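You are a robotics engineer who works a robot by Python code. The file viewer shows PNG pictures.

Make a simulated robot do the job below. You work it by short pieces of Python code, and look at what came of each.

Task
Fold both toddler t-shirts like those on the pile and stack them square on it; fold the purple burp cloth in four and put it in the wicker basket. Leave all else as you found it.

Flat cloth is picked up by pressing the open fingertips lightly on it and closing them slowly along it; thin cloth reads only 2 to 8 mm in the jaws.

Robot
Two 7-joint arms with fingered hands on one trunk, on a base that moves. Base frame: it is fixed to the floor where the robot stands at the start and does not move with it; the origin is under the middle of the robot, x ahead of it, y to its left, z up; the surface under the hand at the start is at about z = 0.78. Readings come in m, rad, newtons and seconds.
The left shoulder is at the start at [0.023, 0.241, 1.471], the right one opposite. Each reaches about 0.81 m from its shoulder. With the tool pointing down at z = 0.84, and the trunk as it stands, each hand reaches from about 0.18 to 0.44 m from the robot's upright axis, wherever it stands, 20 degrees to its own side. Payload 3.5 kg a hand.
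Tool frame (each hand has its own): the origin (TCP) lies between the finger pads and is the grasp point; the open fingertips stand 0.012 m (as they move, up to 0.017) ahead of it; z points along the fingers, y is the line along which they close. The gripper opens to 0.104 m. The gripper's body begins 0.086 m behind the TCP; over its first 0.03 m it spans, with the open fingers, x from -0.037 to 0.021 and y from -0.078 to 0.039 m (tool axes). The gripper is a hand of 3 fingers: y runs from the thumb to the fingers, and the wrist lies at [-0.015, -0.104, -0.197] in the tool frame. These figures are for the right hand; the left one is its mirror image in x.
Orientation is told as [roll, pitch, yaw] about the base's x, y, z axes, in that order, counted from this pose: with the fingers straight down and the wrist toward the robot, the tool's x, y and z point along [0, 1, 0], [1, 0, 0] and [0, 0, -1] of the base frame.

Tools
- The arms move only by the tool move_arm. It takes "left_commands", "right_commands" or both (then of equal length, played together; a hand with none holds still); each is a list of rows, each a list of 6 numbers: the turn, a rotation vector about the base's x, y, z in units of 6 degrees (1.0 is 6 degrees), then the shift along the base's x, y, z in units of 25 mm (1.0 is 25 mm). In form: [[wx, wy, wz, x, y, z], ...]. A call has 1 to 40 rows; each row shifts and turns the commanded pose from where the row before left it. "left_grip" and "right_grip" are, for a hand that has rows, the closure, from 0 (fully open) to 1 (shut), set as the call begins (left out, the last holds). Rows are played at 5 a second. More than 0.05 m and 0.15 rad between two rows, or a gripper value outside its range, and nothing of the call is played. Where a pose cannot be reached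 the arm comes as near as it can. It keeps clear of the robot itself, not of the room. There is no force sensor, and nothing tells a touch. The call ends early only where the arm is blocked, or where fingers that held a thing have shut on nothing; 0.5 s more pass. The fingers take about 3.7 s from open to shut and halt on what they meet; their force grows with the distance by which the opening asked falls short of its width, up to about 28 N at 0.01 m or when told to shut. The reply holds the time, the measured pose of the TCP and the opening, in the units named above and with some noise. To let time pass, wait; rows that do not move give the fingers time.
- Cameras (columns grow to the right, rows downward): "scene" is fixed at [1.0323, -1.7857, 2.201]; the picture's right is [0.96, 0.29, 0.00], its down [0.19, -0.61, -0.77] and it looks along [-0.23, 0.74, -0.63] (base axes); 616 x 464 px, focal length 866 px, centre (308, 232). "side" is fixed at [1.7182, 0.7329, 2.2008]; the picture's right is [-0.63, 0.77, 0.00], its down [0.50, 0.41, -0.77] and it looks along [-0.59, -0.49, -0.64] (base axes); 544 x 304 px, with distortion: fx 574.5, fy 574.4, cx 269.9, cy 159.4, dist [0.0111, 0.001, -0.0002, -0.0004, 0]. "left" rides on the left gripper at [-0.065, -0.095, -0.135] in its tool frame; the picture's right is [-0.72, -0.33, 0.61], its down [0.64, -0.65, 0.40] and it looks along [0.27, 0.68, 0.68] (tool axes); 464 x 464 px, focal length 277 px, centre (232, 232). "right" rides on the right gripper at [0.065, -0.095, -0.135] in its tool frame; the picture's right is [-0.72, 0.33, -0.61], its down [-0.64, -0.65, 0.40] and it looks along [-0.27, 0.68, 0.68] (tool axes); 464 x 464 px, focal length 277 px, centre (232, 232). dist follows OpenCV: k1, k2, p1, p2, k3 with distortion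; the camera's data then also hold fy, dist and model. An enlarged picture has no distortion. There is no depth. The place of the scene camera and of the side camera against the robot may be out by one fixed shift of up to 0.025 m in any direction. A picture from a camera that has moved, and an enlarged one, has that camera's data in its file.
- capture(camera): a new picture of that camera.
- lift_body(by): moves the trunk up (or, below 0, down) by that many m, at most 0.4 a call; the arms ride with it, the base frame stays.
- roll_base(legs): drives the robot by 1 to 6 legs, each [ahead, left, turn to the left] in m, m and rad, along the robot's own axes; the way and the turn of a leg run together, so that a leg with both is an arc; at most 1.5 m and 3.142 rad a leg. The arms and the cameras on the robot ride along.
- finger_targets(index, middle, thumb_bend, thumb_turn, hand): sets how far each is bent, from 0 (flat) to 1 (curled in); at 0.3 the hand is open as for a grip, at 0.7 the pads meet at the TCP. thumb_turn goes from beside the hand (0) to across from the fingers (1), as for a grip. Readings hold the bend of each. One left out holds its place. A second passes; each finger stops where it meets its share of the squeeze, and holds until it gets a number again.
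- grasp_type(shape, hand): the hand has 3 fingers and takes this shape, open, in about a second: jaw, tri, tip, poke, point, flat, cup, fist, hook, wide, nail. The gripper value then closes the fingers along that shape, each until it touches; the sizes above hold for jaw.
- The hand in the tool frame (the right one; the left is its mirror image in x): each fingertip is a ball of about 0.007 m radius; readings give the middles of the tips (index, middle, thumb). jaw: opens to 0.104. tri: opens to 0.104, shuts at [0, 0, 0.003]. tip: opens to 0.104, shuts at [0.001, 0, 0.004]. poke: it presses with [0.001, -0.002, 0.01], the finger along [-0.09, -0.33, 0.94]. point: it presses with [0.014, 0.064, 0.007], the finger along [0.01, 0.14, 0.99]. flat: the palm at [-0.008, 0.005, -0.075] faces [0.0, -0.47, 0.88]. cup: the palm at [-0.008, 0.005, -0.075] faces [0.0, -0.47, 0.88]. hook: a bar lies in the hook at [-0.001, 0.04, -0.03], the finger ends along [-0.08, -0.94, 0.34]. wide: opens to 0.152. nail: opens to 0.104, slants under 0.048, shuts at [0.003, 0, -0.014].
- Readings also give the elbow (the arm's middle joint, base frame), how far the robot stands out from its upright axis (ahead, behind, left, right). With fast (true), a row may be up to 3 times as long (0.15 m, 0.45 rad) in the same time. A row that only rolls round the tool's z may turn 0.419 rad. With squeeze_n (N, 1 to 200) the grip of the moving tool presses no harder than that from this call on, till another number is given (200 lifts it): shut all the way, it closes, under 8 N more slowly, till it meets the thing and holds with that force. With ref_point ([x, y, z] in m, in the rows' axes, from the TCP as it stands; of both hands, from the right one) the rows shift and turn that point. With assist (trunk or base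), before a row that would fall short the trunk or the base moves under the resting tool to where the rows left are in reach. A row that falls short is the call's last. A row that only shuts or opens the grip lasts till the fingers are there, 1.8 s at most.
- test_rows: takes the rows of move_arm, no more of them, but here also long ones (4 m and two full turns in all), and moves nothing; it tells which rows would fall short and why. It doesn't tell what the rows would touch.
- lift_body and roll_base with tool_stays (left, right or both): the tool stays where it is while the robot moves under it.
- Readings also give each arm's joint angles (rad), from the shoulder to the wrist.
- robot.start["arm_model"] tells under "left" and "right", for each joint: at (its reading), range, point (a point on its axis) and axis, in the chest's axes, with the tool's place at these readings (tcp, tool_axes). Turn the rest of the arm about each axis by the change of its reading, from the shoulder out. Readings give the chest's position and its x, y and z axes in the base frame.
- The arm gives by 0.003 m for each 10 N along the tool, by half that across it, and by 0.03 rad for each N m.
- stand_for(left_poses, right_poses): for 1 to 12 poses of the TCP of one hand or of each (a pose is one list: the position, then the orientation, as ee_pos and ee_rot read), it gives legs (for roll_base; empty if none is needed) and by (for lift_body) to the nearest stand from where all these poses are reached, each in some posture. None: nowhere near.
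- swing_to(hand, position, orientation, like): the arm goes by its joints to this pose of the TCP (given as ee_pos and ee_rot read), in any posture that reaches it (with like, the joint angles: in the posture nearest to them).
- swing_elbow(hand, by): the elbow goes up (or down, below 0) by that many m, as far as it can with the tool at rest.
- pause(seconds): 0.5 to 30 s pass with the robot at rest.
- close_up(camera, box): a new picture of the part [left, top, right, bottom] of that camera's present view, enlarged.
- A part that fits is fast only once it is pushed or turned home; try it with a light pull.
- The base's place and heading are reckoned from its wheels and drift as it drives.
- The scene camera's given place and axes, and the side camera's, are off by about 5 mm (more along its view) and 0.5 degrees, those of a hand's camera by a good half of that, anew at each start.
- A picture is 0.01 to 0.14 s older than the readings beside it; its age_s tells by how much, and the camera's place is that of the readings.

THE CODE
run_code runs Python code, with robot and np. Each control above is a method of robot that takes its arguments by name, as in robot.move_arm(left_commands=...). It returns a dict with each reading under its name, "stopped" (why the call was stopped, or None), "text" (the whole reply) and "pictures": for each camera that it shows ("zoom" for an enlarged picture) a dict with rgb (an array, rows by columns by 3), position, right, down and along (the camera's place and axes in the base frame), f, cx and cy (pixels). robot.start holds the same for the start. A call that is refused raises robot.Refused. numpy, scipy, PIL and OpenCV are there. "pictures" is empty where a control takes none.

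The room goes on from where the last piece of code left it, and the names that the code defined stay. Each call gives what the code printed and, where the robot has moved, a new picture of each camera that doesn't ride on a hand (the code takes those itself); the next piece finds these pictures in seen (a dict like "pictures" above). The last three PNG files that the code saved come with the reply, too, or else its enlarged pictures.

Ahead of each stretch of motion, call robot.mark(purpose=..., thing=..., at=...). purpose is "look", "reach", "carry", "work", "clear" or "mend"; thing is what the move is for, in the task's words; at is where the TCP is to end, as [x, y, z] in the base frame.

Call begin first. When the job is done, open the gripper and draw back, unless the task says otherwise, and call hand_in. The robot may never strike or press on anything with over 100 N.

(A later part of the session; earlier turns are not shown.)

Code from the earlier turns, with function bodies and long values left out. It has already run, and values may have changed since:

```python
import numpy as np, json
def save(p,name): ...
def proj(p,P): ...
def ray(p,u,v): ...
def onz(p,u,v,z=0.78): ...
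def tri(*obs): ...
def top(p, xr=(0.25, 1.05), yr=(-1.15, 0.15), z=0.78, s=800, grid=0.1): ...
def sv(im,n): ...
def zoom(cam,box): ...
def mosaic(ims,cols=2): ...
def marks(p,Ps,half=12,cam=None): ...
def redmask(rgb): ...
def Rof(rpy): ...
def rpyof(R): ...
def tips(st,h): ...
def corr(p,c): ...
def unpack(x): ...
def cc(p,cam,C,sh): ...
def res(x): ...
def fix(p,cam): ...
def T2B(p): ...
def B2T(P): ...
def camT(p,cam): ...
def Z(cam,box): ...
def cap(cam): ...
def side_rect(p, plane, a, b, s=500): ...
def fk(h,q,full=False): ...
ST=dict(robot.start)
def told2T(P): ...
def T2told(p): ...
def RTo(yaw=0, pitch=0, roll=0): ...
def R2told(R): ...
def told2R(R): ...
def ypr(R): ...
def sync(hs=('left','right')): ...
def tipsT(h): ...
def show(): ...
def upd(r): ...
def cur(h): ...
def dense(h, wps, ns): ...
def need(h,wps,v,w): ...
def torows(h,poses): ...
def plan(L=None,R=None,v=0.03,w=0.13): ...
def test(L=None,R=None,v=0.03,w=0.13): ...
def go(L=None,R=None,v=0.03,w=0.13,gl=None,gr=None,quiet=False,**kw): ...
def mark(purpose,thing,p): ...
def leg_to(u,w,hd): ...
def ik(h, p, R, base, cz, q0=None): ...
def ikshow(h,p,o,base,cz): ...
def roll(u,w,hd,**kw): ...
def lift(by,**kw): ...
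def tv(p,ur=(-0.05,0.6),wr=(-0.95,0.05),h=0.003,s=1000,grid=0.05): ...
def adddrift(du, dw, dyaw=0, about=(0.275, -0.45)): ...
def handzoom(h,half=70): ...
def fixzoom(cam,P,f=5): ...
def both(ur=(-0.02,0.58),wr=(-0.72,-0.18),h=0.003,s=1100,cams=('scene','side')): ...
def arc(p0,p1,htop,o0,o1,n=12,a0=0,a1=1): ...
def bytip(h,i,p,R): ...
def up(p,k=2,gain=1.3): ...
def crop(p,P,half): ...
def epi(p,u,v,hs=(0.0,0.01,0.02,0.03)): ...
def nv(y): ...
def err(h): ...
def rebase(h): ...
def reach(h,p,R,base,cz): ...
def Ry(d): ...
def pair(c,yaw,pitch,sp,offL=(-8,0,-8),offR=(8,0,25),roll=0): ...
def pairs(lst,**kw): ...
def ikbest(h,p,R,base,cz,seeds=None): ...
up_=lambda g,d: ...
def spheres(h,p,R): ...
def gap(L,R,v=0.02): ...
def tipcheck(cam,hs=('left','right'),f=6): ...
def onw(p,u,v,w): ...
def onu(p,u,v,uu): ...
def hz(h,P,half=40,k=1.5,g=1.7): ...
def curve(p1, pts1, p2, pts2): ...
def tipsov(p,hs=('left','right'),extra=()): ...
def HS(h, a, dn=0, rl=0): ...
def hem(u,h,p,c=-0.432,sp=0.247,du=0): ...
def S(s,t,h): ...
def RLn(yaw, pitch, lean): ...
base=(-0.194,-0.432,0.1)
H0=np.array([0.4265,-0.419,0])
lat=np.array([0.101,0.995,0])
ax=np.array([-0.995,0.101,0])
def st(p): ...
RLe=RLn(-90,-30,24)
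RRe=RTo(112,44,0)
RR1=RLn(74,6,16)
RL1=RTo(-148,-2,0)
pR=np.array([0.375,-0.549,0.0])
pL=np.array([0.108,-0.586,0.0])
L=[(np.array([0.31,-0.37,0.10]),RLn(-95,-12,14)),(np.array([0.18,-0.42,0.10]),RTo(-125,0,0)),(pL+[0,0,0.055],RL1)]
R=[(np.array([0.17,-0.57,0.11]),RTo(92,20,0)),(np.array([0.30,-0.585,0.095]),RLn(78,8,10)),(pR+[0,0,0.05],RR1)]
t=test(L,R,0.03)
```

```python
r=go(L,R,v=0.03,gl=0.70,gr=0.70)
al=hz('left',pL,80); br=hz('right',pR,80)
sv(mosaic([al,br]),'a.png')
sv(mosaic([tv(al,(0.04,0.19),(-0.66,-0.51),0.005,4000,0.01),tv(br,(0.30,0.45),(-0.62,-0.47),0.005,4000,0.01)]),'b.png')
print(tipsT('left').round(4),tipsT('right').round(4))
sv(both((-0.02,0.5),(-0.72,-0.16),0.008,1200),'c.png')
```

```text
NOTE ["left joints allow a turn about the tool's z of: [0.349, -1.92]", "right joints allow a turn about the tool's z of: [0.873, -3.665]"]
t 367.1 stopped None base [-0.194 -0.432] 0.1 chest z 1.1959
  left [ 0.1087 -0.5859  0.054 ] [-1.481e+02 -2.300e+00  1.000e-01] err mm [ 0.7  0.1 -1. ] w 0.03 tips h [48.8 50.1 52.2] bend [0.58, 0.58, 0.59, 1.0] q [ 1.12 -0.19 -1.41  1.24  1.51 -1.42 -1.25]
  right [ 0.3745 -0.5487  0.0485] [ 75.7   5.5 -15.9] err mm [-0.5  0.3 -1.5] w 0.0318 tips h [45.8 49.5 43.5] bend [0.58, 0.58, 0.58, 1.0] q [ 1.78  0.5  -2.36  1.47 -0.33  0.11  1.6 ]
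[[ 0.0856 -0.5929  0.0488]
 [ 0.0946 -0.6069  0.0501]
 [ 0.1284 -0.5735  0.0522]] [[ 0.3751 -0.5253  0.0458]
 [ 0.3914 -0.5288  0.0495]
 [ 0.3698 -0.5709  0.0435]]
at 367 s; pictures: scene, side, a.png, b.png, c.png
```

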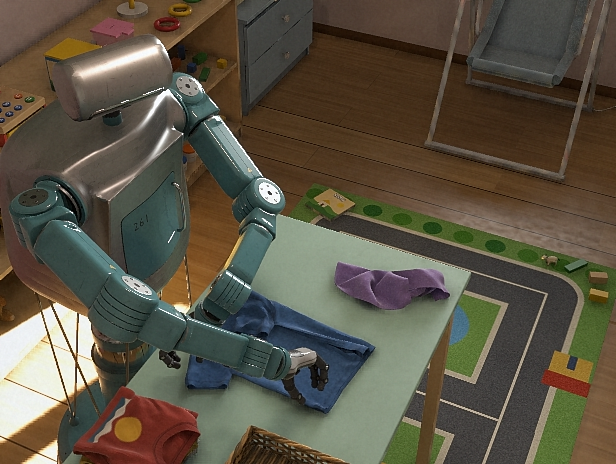

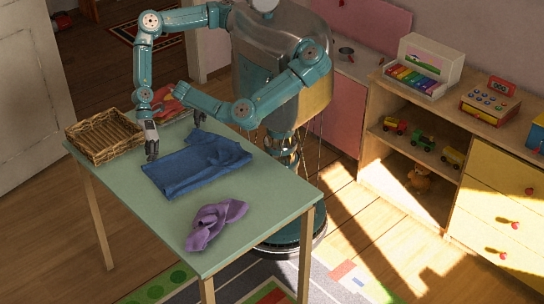

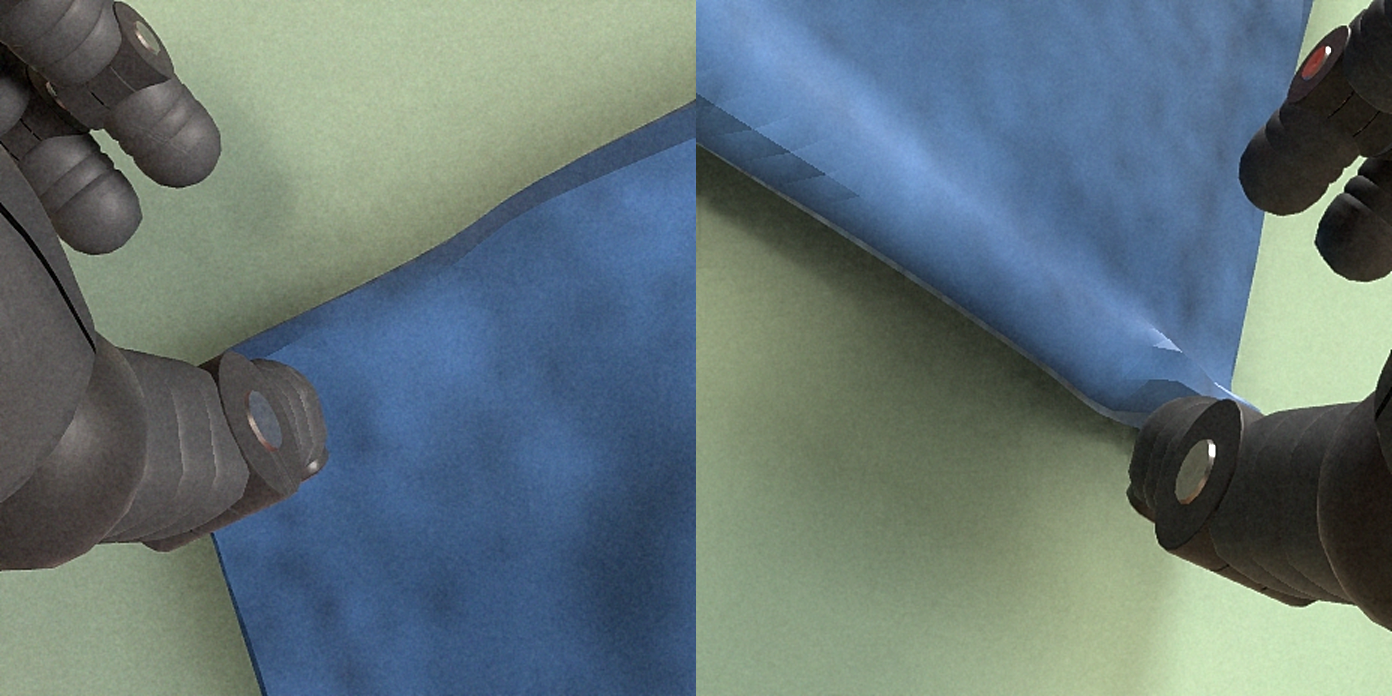

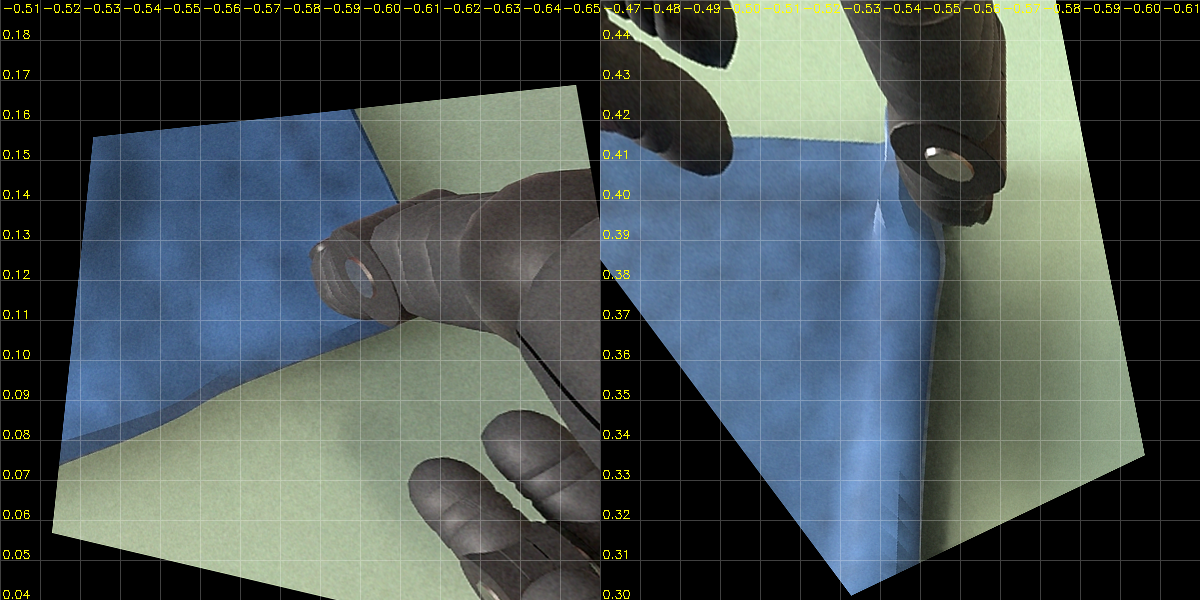

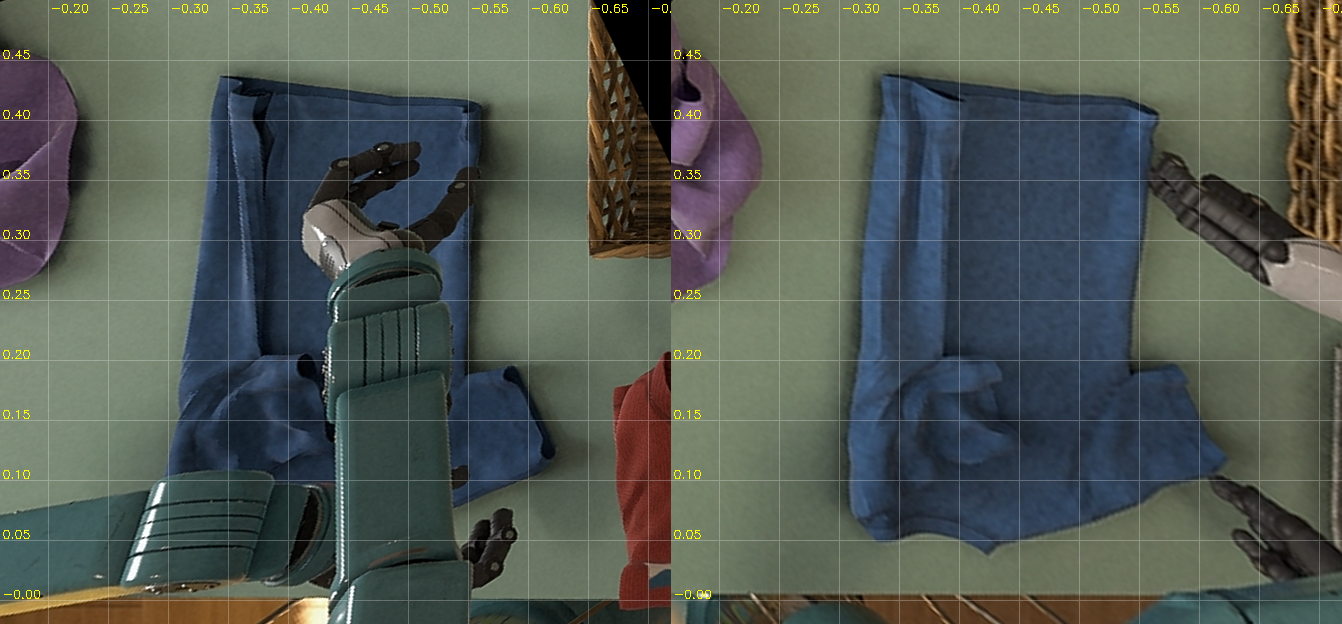

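```python
rebase('left'); rebase('right')
RL1=RTo(-150,-1,0); RR1=RLn(75,6,16)
pL=np.array([0.111,-0.585,0.012]); pR=np.array([0.375,-0.546,0.0125])
r=go([(pL+[0,0,0.01],RL1),(pL,RL1)],[(pR+[0,0,0.01],RR1),(pR,RR1)],v=[0.016,0.005])
print(tipsT('left').round(4),tipsT('right').round(4))
al0=hz('left',pL,80); br0=hz('right',pR,80); sv(mosaic([al0,br0]),'a.png')
```

```text
NOTE ["left joints allow a turn about the tool's z of: [0.349, -2.269]", "right joints allow a turn about the tool's z of: [0.698, -1.571]"]
t 368.4 stopped None base [-0.194 -0.432] 0.1 chest z 1.1951
  left [ 0.1104 -0.5852  0.0137] [-150.2   -1.2    0. ] err mm [-0.6 -0.2  1.7] w 0.0302 tips h [ 8.7 10.2 11.5] bend [0.58, 0.58, 0.59, 1.0] q [ 1.11 -0.22 -1.49  1.09  1.57 -1.35 -1.4 ]
  right [ 0.3745 -0.5457  0.0154] [ 76.6   5.5 -16.1] err mm [-0.5  0.3  2.9] w 0.0323 tips h [12.7 16.5 10.6] bend [0.58, 0.58, 0.57, 1.0] q [ 1.66  0.48 -2.29  1.38 -0.35  0.13  1.54]
[[ 0.089  -0.5908  0.0087]
 [ 0.0955 -0.6056  0.0102]
 [ 0.1305 -0.5735  0.0115]] [[ 0.3748 -0.5224  0.0127]
 [ 0.3911 -0.5256  0.0165]
 [ 0.3698 -0.5689  0.0106]]
at 368 s; pictures: scene, side, a.png
```

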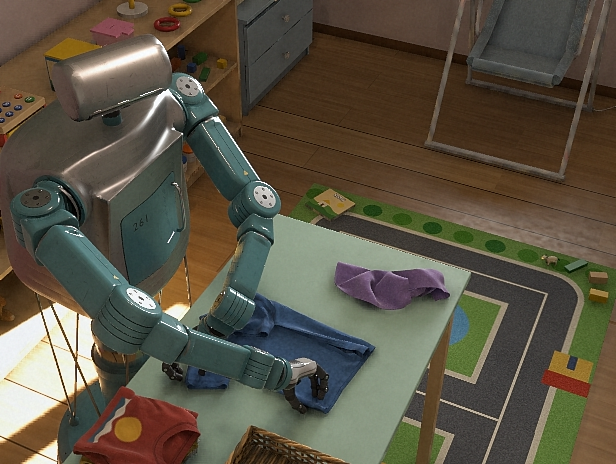

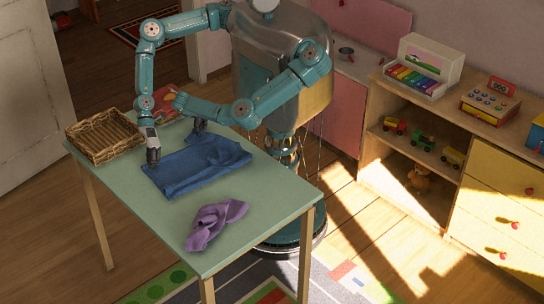

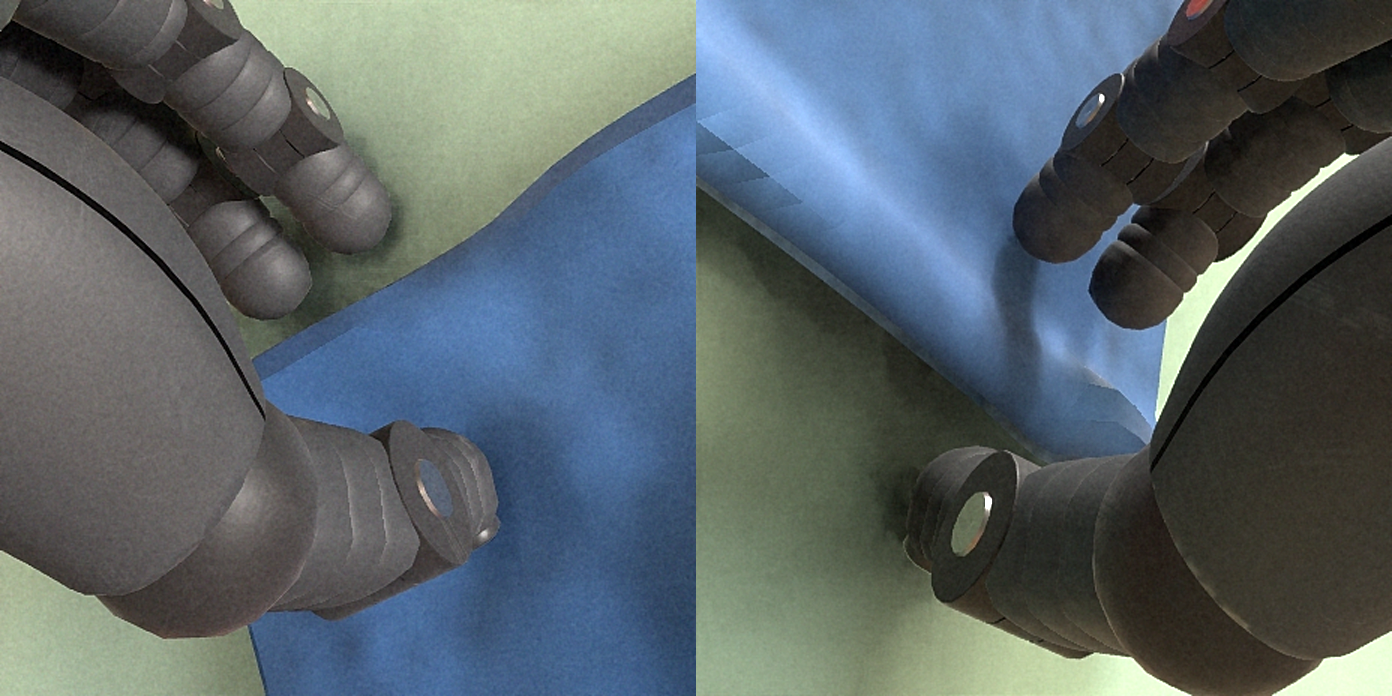

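```python
pL2=pL-0.013*np.array(nv(-150)); pR2=pR+0.012*np.array(nv(75))+[0,0,0.0]
RR2=RLn(75,4.5,16)
L=[(pL+(pL2-pL)*k,RL1) for k in (0.2,0.4,0.6,0.8,1,1,1,1,1)]
R=[(pR+(pR2-pR)*k,RR2) for k in (0.2,0.4,0.6,0.8,1,1,1,1,1)]
r=go(L,R,v=0.01,gl=1,gr=1)
mark('work','blue toddler t-shirt',S(0.283,0.017,0.035))
r=go([(pL2+[0,0.001,0.022],RTo(-146,0,0))],[(pR2+[0,0,0.015],RR2)],v=0.008)
al=hz('left',told2T(ST['left_ee_pos']),85); br=hz('right',told2T(ST['right_ee_pos']),85)
sv(mosaic([al,br]),'a.png')
z1=up(fixzoom('scene',(0.25,-0.52,0.03),3),1.5,1.7); z2=up(fixzoom('side',(0.25,-0.5,0.03),4),1.8,1.6)
sv(mosaic([z1,z2]),'b.png')
print(st(cur('left')[0]),st(cur('right')[0]), st([0.1305,-0.5735,0]), st([0.3748,-0.5224,0]))
```

```text
NOTE ["left joints allow a turn about the tool's z of: [0.349, -2.443]", "right joints allow a turn about the tool's z of: [0.698, -1.222]"]
t 370.6 stopped None base [-0.194 -0.432] 0.1 chest z 1.1948
  left [ 0.1224 -0.5788  0.0142] [-1.501e+02 -1.300e+00  1.000e-01] err mm [ 0.2 -0.3  2.2] w 0.0 tips h [ 9.3 12.  10.2] bend [0.69, 0.72, 0.7, 1.0] q [ 1.12 -0.21 -1.48  1.07  1.58 -1.36 -1.43]
  right [ 0.378  -0.5331  0.015 ] [ 76.    4.3 -16.1] err mm [-0.1  1.3  2.5] w 0.0 tips h [ 9.2 15.3 11. ] bend [0.7, 0.72, 0.7, 1.0] q [ 1.69  0.42 -2.34  1.36 -0.33  0.1   1.58]
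NOTE ["left joints allow a turn about the tool's z of: [0.524, -2.443]", "right joints allow a turn about the tool's z of: [0.698, -1.396]"]
t 371.9 stopped None base [-0.194 -0.432] 0.1 chest z 1.1951
  left [ 0.1214 -0.5773  0.0338] [-146.5   -0.     0. ] err mm [-0.8  0.2 -0.2] w 0.0 tips h [29.1 31.6 28.9] bend [0.68, 0.72, 0.7, 1.0] q [ 1.17 -0.16 -1.5   1.17  1.65 -1.31 -1.33]
  right [ 0.377  -0.5344  0.0274] [ 76.1   4.1 -16. ] err mm [-1.1  0.  -0.1] w 0.0 tips h [20.8 25.7 23.2] bend [0.69, 0.72, 0.7, 1.0] q [ 1.74  0.42 -2.37  1.4  -0.32  0.09  1.6 ]
(0.2867, -0.1884) (0.0365, -0.1197) (0.2789, -0.1836) (0.041, -0.1081)
at 372 s; pictures: scene, side, a.png, b.png
```

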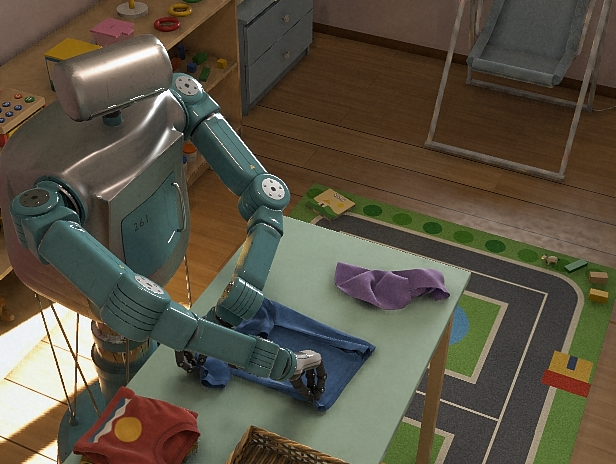

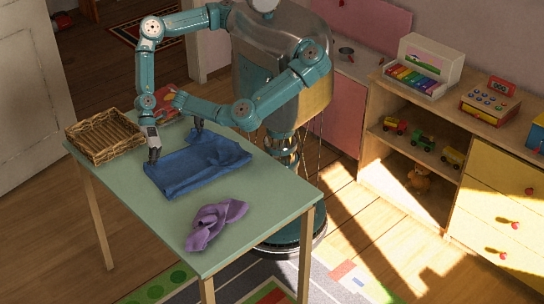

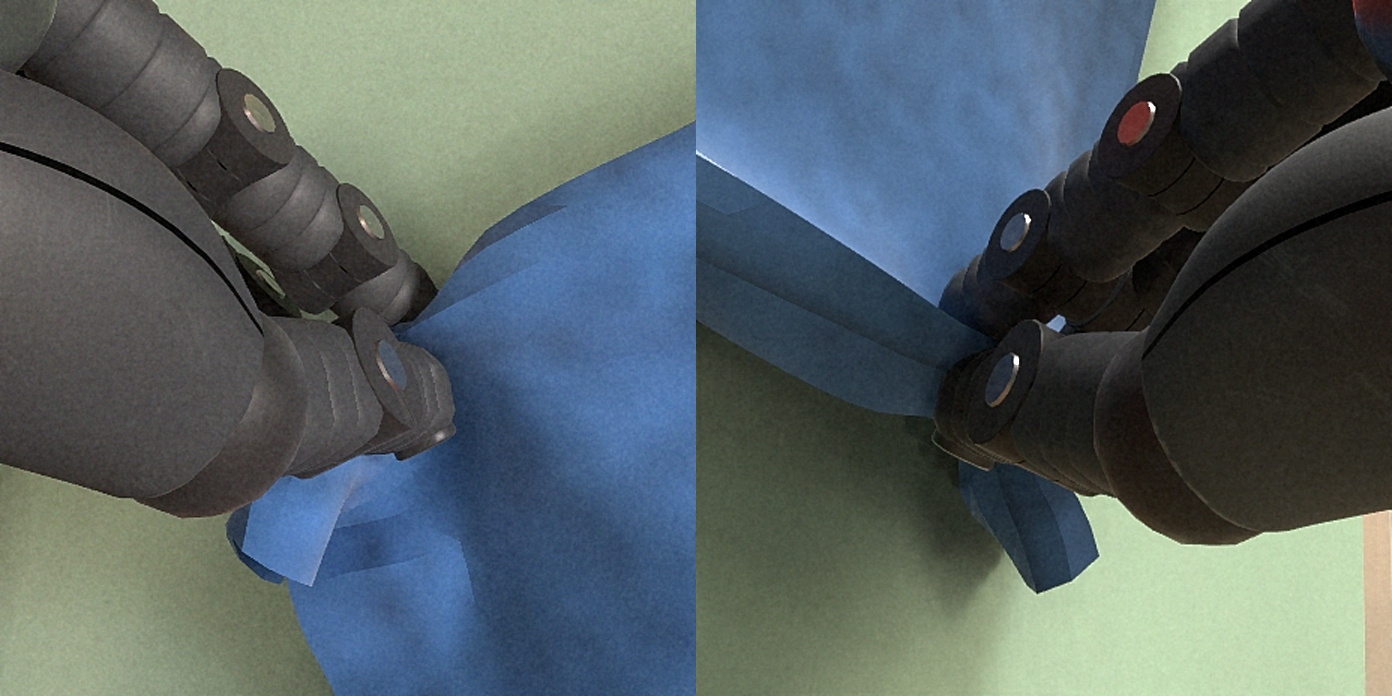

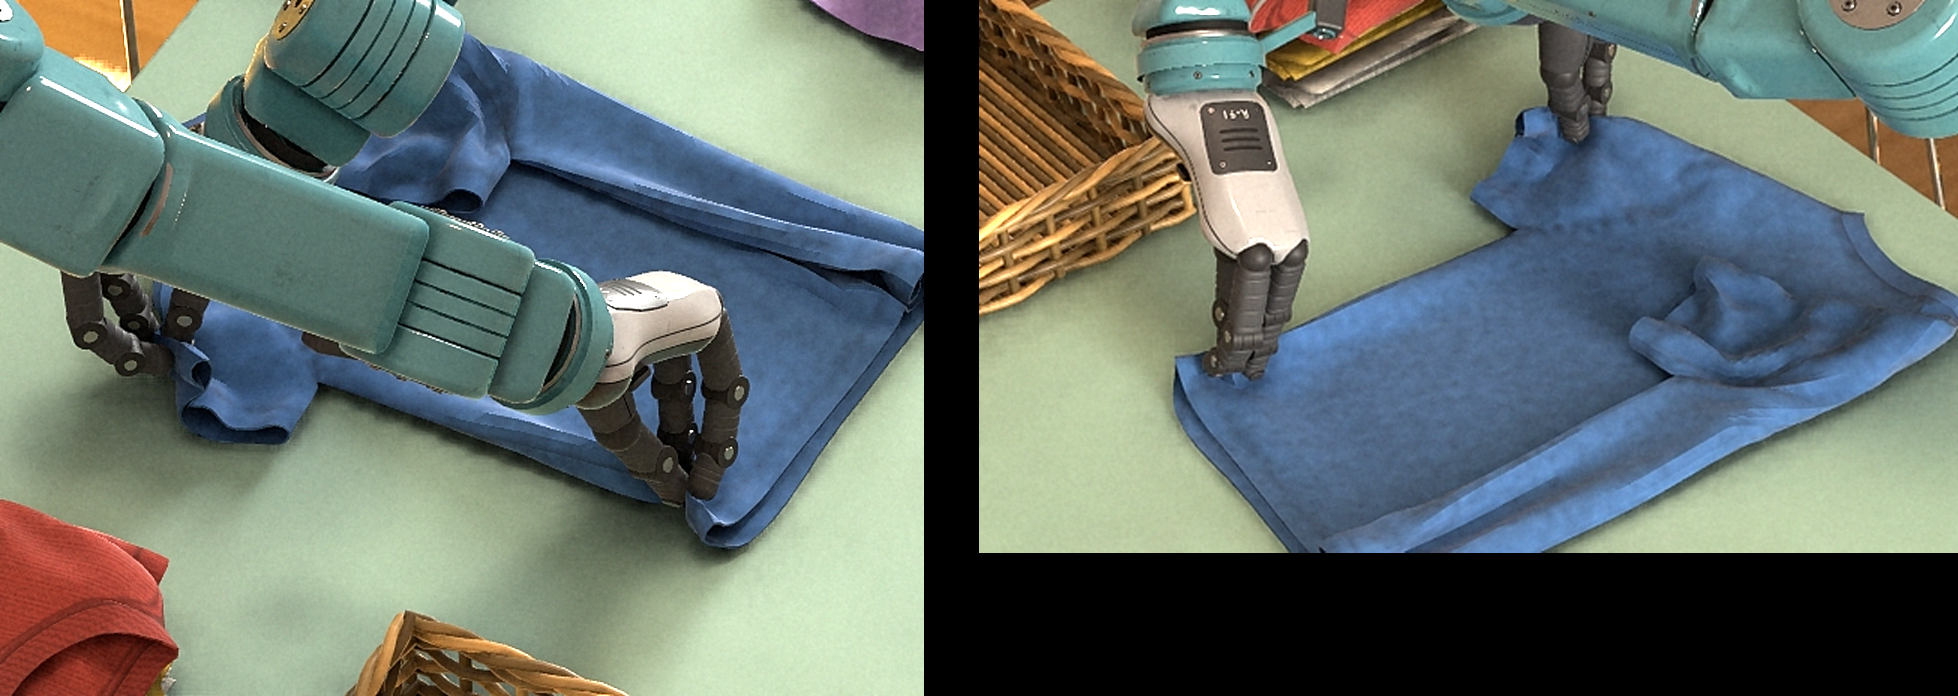

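```python
L=[];R=[]
for th,tl,hl,yw,pt in [(32,-0.118,0.031,-138,0),(50,-0.112,0.035,-124,0),(70,-0.105,0.039,-106,0),(90,-0.097,0.041,-88,4),(110,-0.089,0.041,-70,10),(130,-0.081,0.038,-54,18),(148,-0.074,0.034,-42,25),(163,-0.068,0.030,-36,30)]:
    k=(th-12)/151; a=np.radians(th)
    L.append((S(0.290+0.008*k,-0.089-0.104*np.cos(a),0.014+0.082*np.sin(a)+0.008*k),RTo(yw,pt,0)))
    R.append((S(0.038,tl,hl),RLn(75+5*k,4-32*k,16+8*k)))
print(L[-1][0],st(L[-1][0]))
t=test(L,R,0.014); print(t['text'][:400].split('left fingertips')[0], gap(L,R))
if 'every row' in t['text']:
    r=go(L,R,v=0.016,w=0.13)
    br=up(cap('right'),1.5,1.9); al=up(cap('left'),1.5,1.9)
    z1=up(fixzoom('scene',(0.22,-0.40,0.03),2.6),1.5,1.7); z2=up(fixzoom('side',(0.22,-0.40,0.03),3),1.8,1.6)
    sv(mosaic([z1,z2]),'a.png'); sv(mosaic([al,br]),'c.png')
    sv(both((-0.02,0.5),(-0.62,-0.2),0.008,1500),'b.png')
```

```text
[ 0.13104603 -0.37849858  0.04597448] (0.2981, 0.0105)
TEST 22 every row is in reach
left fingertips at the last pose, as now bent (base frame): [[0.479, -0.463, 0.823], [0.486, -0.445, 0.823], [0.474, -0.45, 0.817]]
right fingertips at the last pose, as now bent (base frame): [[0.708, -0.59, 0.8], [0.721, -0.598, 0.81], [0.708, -0.6, 0.809]]
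min gap 0.050 at row 0 of 20 [3, 0]
every row is in reach
 0.05025301561728603
NOTE ["left joints allow a turn about the tool's z of: [1.745, -0.524]", "right joints allow a turn about the tool's z of: [0.175, -0.698]"]
t 378.7 stopped None base [-0.194 -0.432] 0.1 chest z 1.1955
  left [ 0.1306 -0.3787  0.0456] [-36.4  29.9   0. ] err mm [-0.5 -0.2 -0.4] w 0.0 tips h [44.  43.8 39.2] bend [0.68, 0.72, 0.7, 1.0] q [ 0.1   0.79 -1.06  2.34 -0.56 -0.71  0.99]
  right [ 0.381  -0.4825  0.0305] [ 67.5 -25.7 -27. ] err mm [-0.9  0.3  0.5] w 0.0 tips h [21.3 31.7 30.4] bend [0.69, 0.72, 0.7, 1.0] q [ 1.16  0.14 -1.29  1.22 -2.49  1.25  2.78]
at 379 s; pictures: scene, side, a.png, c.png, b.png
```

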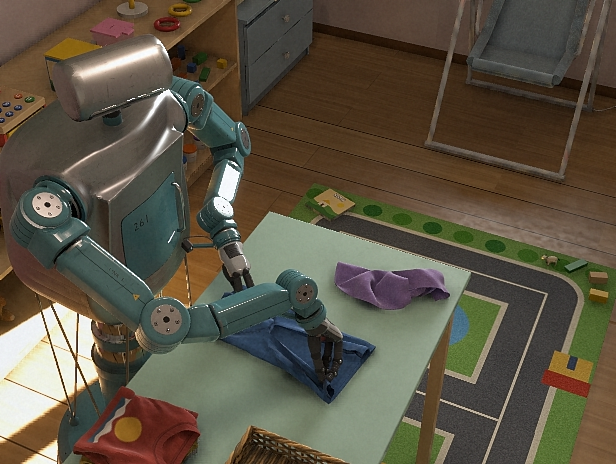

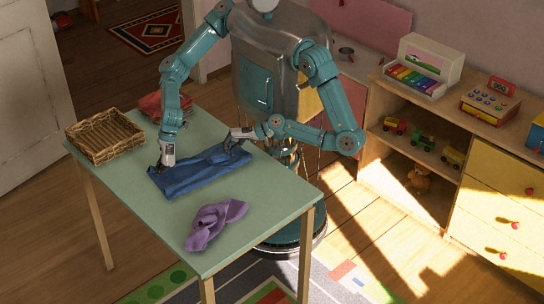

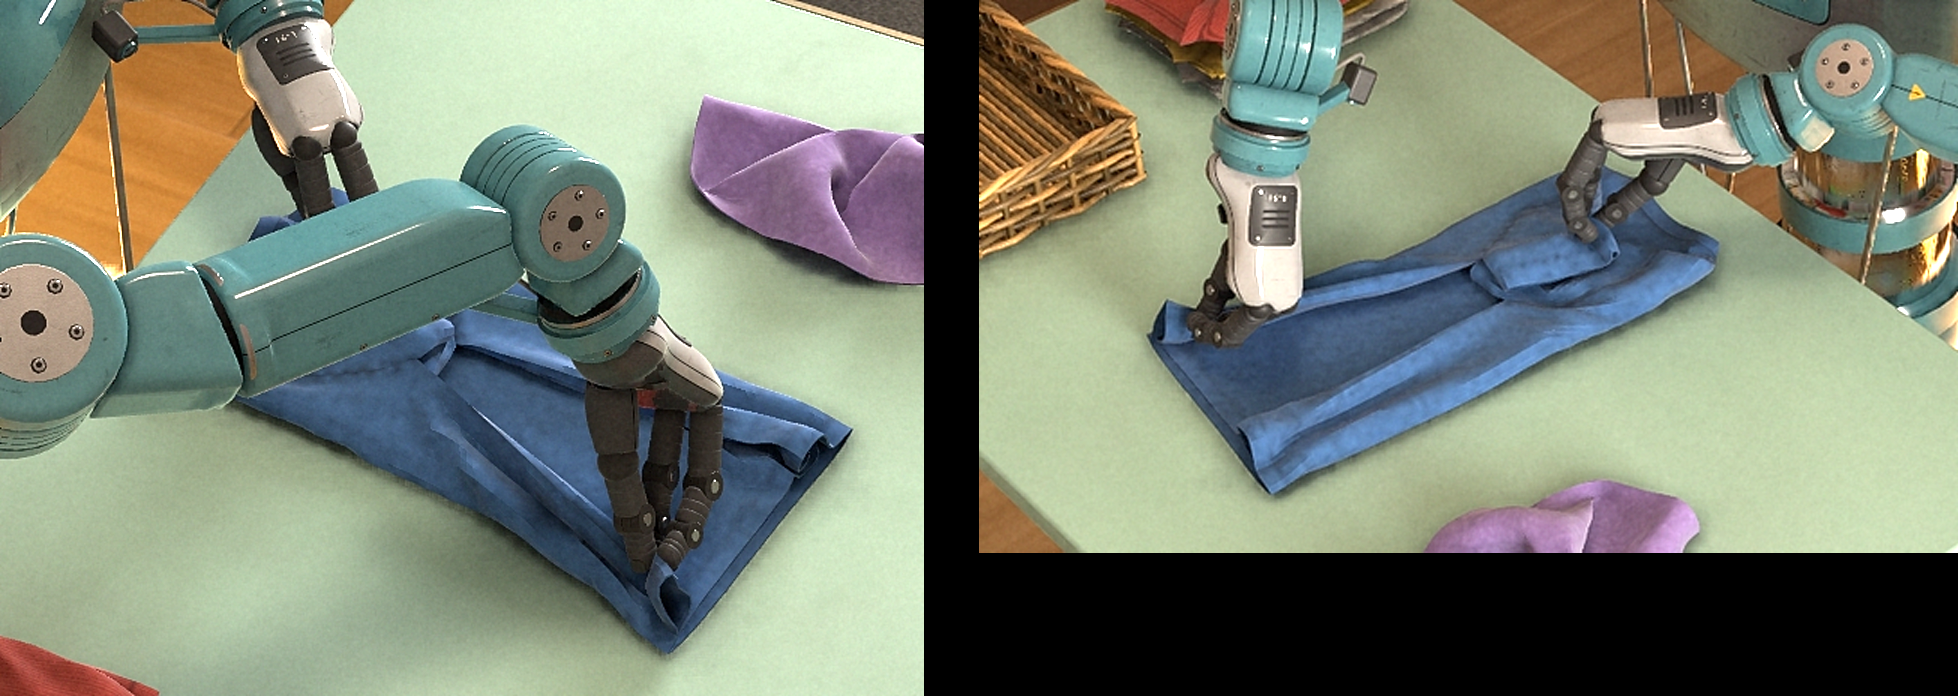

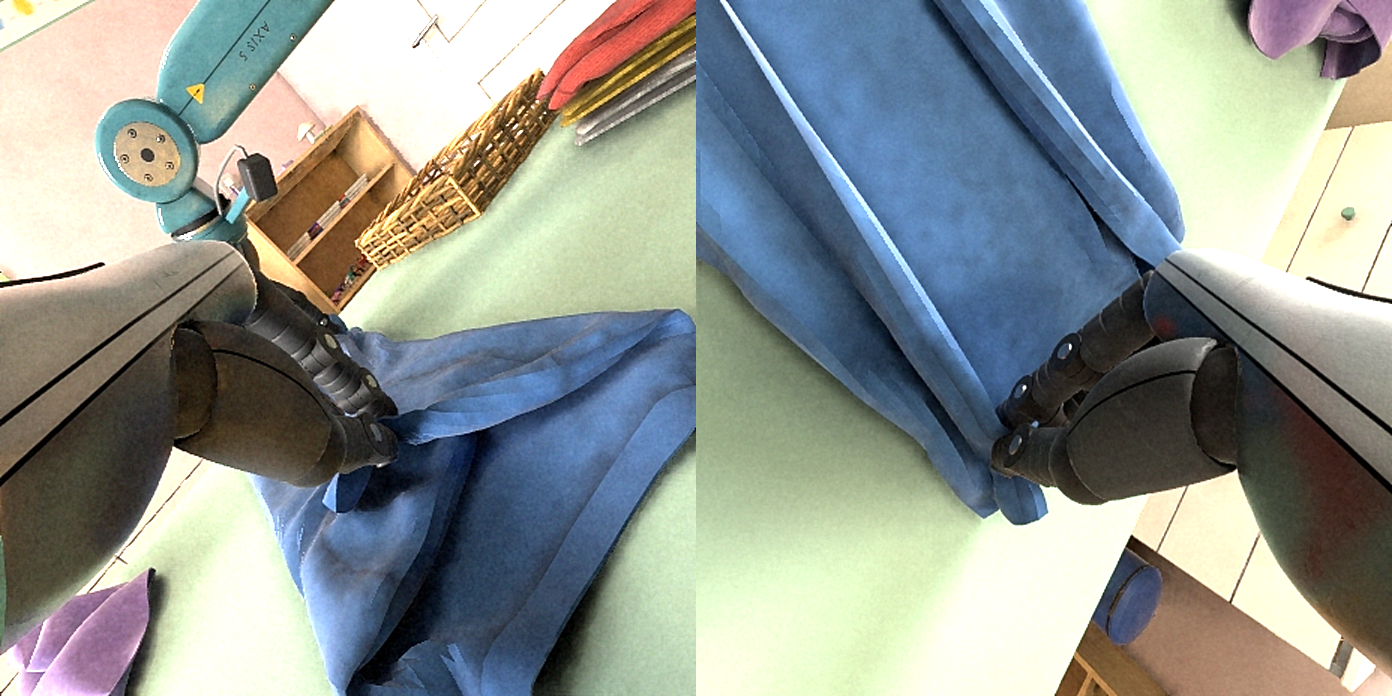

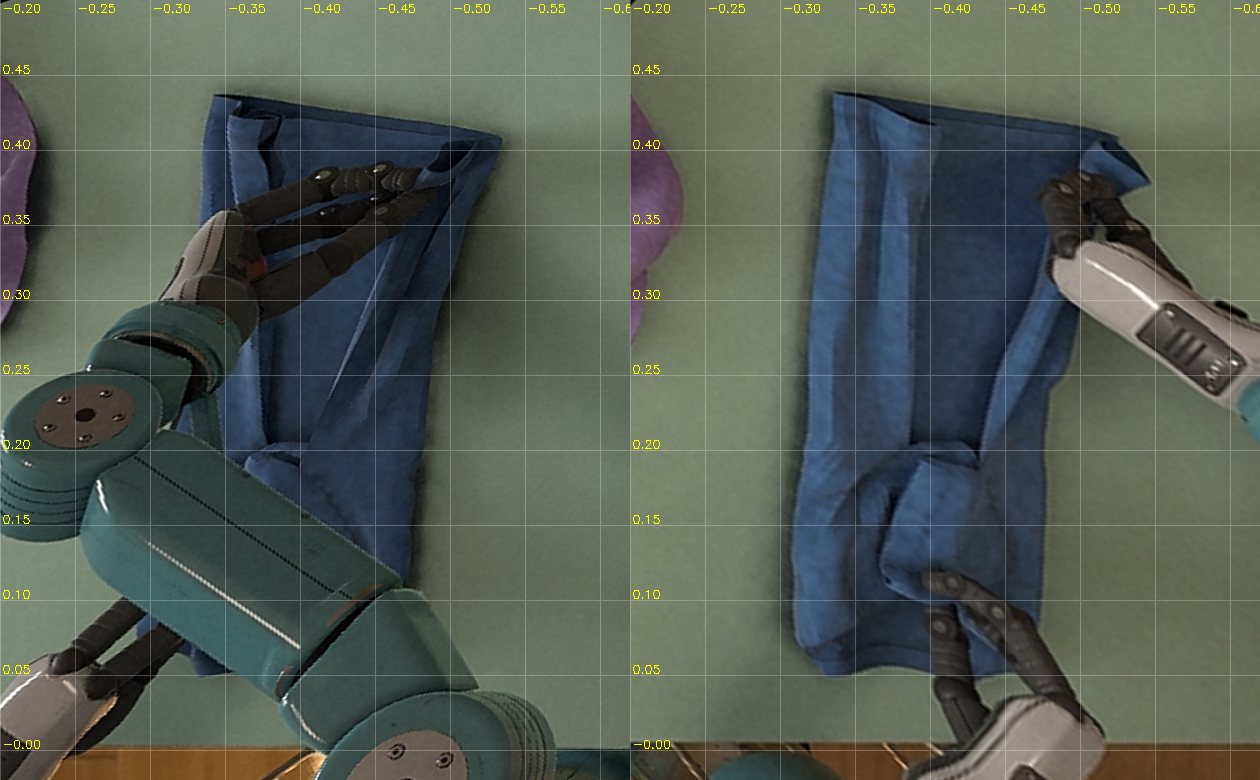

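```python
RRe=RLn(80,-28,24); RLe=RTo(-36,30,0)
L=[(S(0.298,0.006,0.041),RLe),(S(0.298,0.002,0.037),RLe)]
R=[(S(0.035,-0.060,0.030),RRe),(S(0.033,-0.053,0.029),RRe)]
t=test(L,R,0.005); print(t['text'][:400].split('left fingertips')[0], gap(L,R))
if 'every row' in t['text']:
    r=go(L,R,v=0.005)
    br=up(cap('right'),1.5,1.9); al=up(cap('left'),1.5,1.9)
    z1=up(fixzoom('scene',(0.36,-0.46,0.03),5),1.5,1.7); z2=up(fixzoom('side',(0.15,-0.40,0.03),6),1.8,1.6)
    sv(mosaic([z1,z2]),'a.png')
    sv(both((-0.02,0.5),(-0.62,-0.2),0.008,1500),'b.png')
```

```text
TEST 4 every row is in reach
left fingertips at the last pose, as now bent (base frame): [[0.477, -0.471, 0.814], [0.485, -0.454, 0.814], [0.473, -0.458, 0.81]]
right fingertips at the last pose, as now bent (base frame): [[0.716, -0.576, 0.799], [0.729, -0.585, 0.809], [0.716, -0.587, 0.808]]
min gap 0.101 at row 1 of 2 [6, 0]
every row is in reach
 0.10113070363856388
NOTE ["left joints allow a turn about the tool's z of: [1.745, -0.349]", "right joints allow a turn about the tool's z of: [0.175, -0.524]"]
t 380.0 stopped None base [-0.194 -0.432] 0.1 chest z 1.1955
  left [ 0.1299 -0.3869  0.0364] [-36.4  29.8   0. ] err mm [-0.3 -0.  -0.6] w 0.0 tips h [34.8 34.6 30. ] bend [0.68, 0.72, 0.7, 1.0] q [ 0.1   0.75 -1.07  2.3  -0.58 -0.7   0.99]
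  right [ 0.3873 -0.4683  0.0294] [ 67.6 -25.7 -26.9] err mm [-1.   0.1  0.4] w 0.0 tips h [20.2 30.6 29.3] bend [0.69, 0.72, 0.7, 1.0] q [ 1.17  0.08 -1.29  1.13 -2.49  1.23  2.76]
at 380 s; pictures: scene, side, a.png, b.png
```

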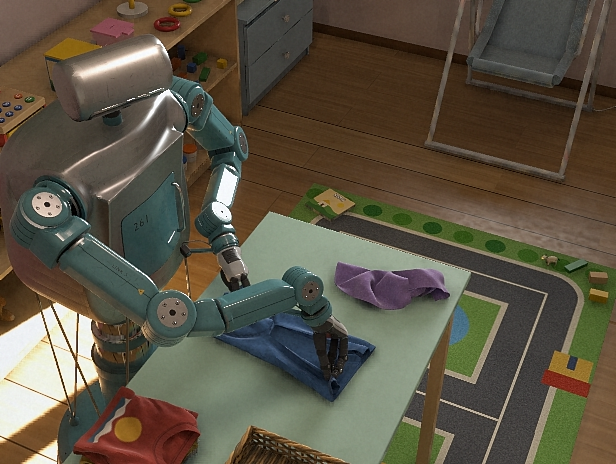

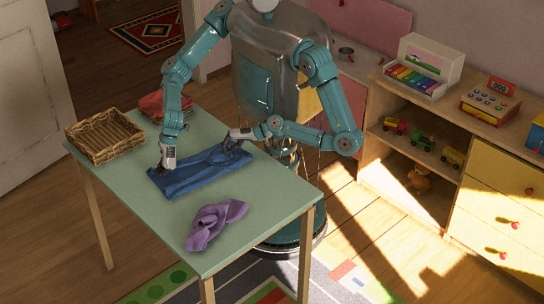

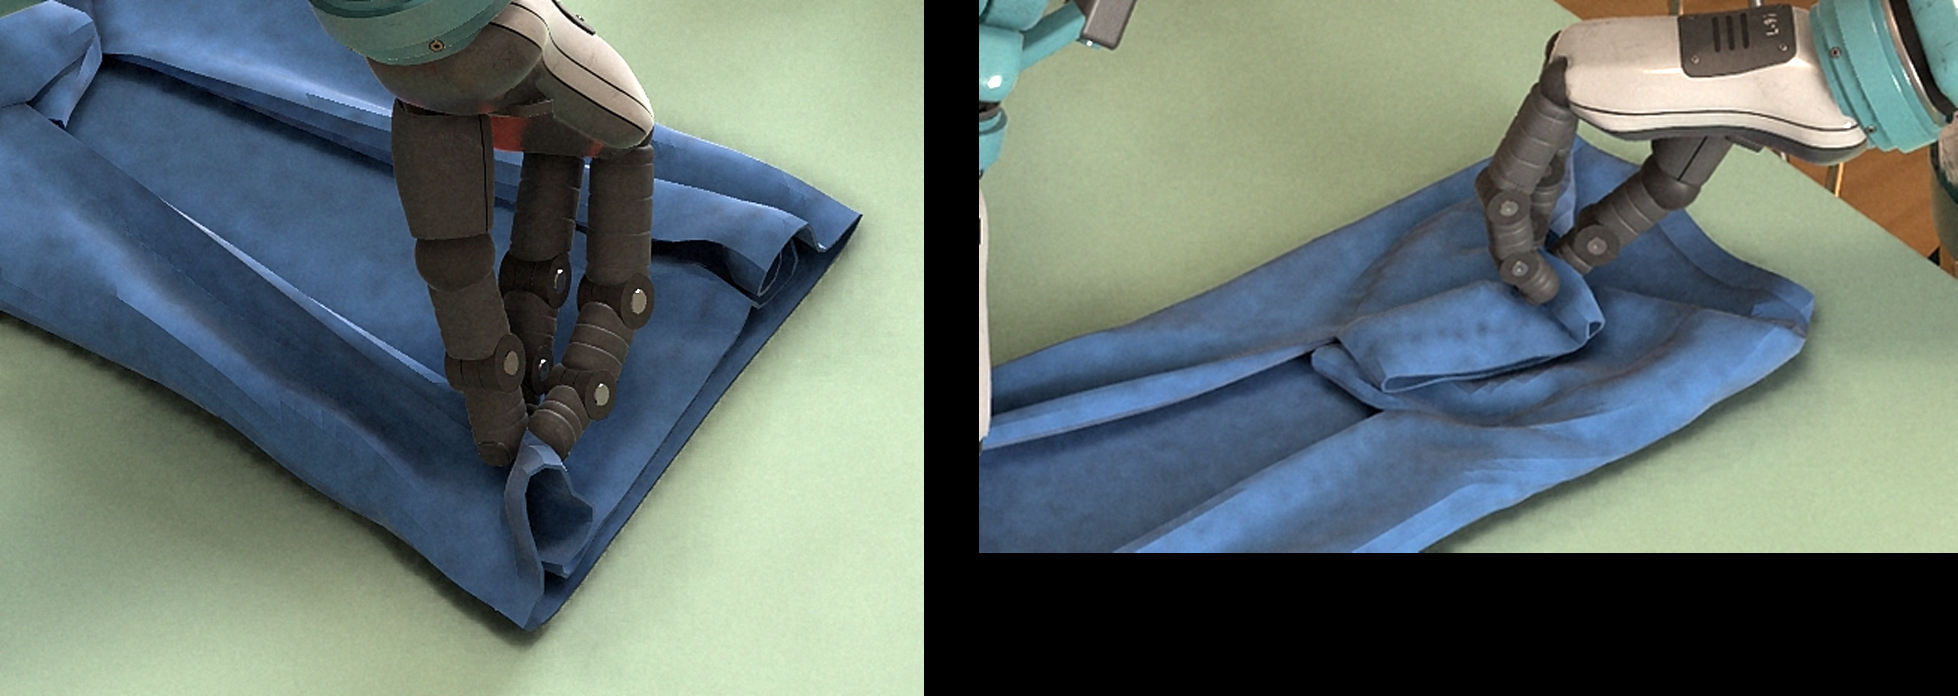

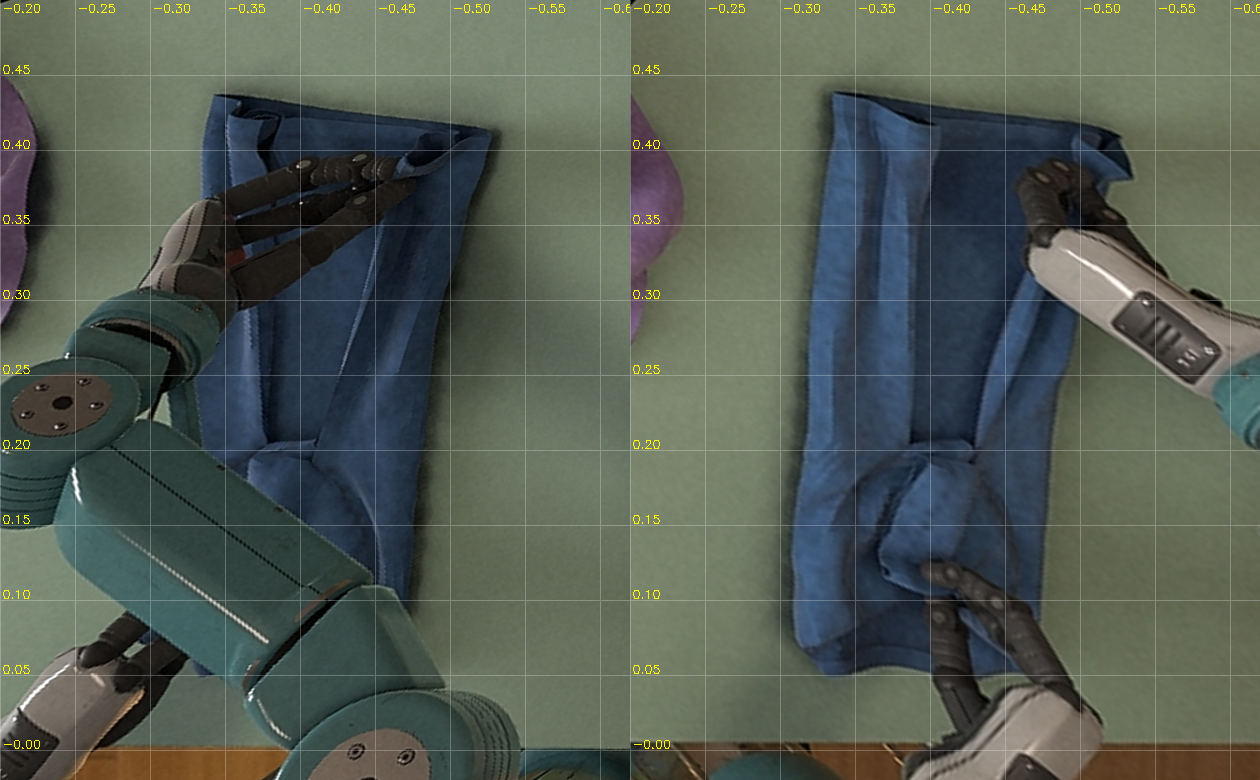

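```python
mark('clear','blue toddler t-shirt',(0.39,-0.41,0.08))
d=np.array(nv(-36)); pl=S(0.298,0.002,0.037)
L=[(pl-d*a+[0,0,b],RLe) for a,b in [(0,0.001),(0,0.002),(0,0.003),(0.002,0.004),(0.009,0.006),(0.02,0.011),(0.032,0.024),(0.036,0.045)]]
R=[(S(0.033,t_,h_),RRe) for t_,h_ in [(-0.050,0.028),(-0.048,0.028),(-0.046,0.029),(-0.043,0.031),(-0.037,0.034),(-0.026,0.042),(-0.012,0.056),(-0.005,0.075)]]
t=test(L,R,0.025); print(t['text'][:400].split('left fingertips')[0], gap(L,R))
L2=[(np.array([0.17,-0.33,0.11]),RTo(-32,15,0)),(np.array([0.30,-0.335,0.10]),RTo(-28,4,-3)),(np.array([0.40,-0.355,0.07]),RTo(-26,-3,-4))]
R2=[(np.array([0.39,-0.45,0.095]),RLn(60,-15,15)),(np.array([0.39,-0.48,0.09]),RLn(36,-6,6)),(np.array([0.39,-0.485,0.07]),RTo(16,-3,4))]
t2=test(L+L2,R+R2,0.025); print(t2['text'][:400].split('left fingertips')[0], gap(L+L2,R+R2))
if 'every row' in t['text']:
    r=go(L,R,v=0.025,gl=0.70,gr=0.70,quiet=True)
    if 'every row' in t2['text'] and gap(L2,R2)>0.008:
        mark('reach','blue toddler t-shirt',(0.41,-0.36,0.014))
        r=go(L2,R2,v=0.03,gl=0.66,gr=0.66)
    br=up(cap('right'),1.5,1.9); al=up(cap('left'),1.5,1.9)
    z1=up(fixzoom('scene',(0.22,-0.40,0.03),2.6),1.5,1.7); z2=up(fixzoom('side',(0.22,-0.40,0.03),3),1.8,1.6)
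    sv(mosaic([z1,z2]),'a.png'); sv(mosaic([al,br]),'c.png')
    sv(both((-0.02,0.5),(-0.62,-0.2),0.008,1500),'b.png')
```

```text
TEST 8 left hand would fall short: row 8 (row 8: the arm would meet the robot's body; short by 0.004 m and 0.0 rad; the last pose is in reach with the trunk moved by 0.05 m; with assist the robot looks for a place from which the rows are in reach)
left fingertips at the last pose, as now bent (base frame): [[0.451, -0.446, 0.859], [0.459, -0.429, 0.859], [0.448, -0.433, 0.855]]
right fingertips at the last pose, as now bent (base frame): [[0.727, -0.53, 0.845], [0.74, -0.538, 0.855], [0.728, -0.541, 0.854]]
min gap 0.097 at row 2 of 9 [6, 0]
left hand would fall short: row 8 (row 8: the arm would meet the robot's body; short by 0.004 m and 0.0 rad; the last pose is in reach with the trunk moved by 0.05 m; with assist the robot looks for a place from which the rows are in reach)
 0.09720251172326597
TEST 23 left hand would fall short: row 8, 9, 10, 11, 12 (row 8: the arm would meet the robot's body; short by 0.004 m and 0.0 rad; another posture of the arm reaches the last pose; with assist the robot looks for a place from which the rows are in reach)
right hand would fall short: row 19, 20, 21, 22, 23 (row 19: joint 5, 7 at its end (1 is at the shoulder); short by 0.004 m and 0.087 rad; another posture of the arm reaches the last pose; with assist the robot looks for a place from which the rows are in reach)
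left fingertips at the last pose, as now bent (base frame): [[0.747, -0.475, 0.844], [0.754, -0.457, 0.846], [0.742, -0.463, 0.846]]
right fingertips at the last pose, as now bent (base fra
min gap 0.042 at row 26 of 27 [0, 0]
left hand would fall short: row 8, 9, 10, 11, 12 (row 8: the arm would meet the robot's body; short by 0.004 m and 0.0 rad; another posture of the arm reaches the last pose; with assist the robot looks for a place from which the rows are in reach)
right hand would fall short: row 19, 20, 21, 22, 23 (row 19: joint 5, 7 at its end (1 is at the shoulder); short by 0.004 m and 0.087 rad; another postu 0.041675634391680365
at 380 s; pictures: scene, side
```

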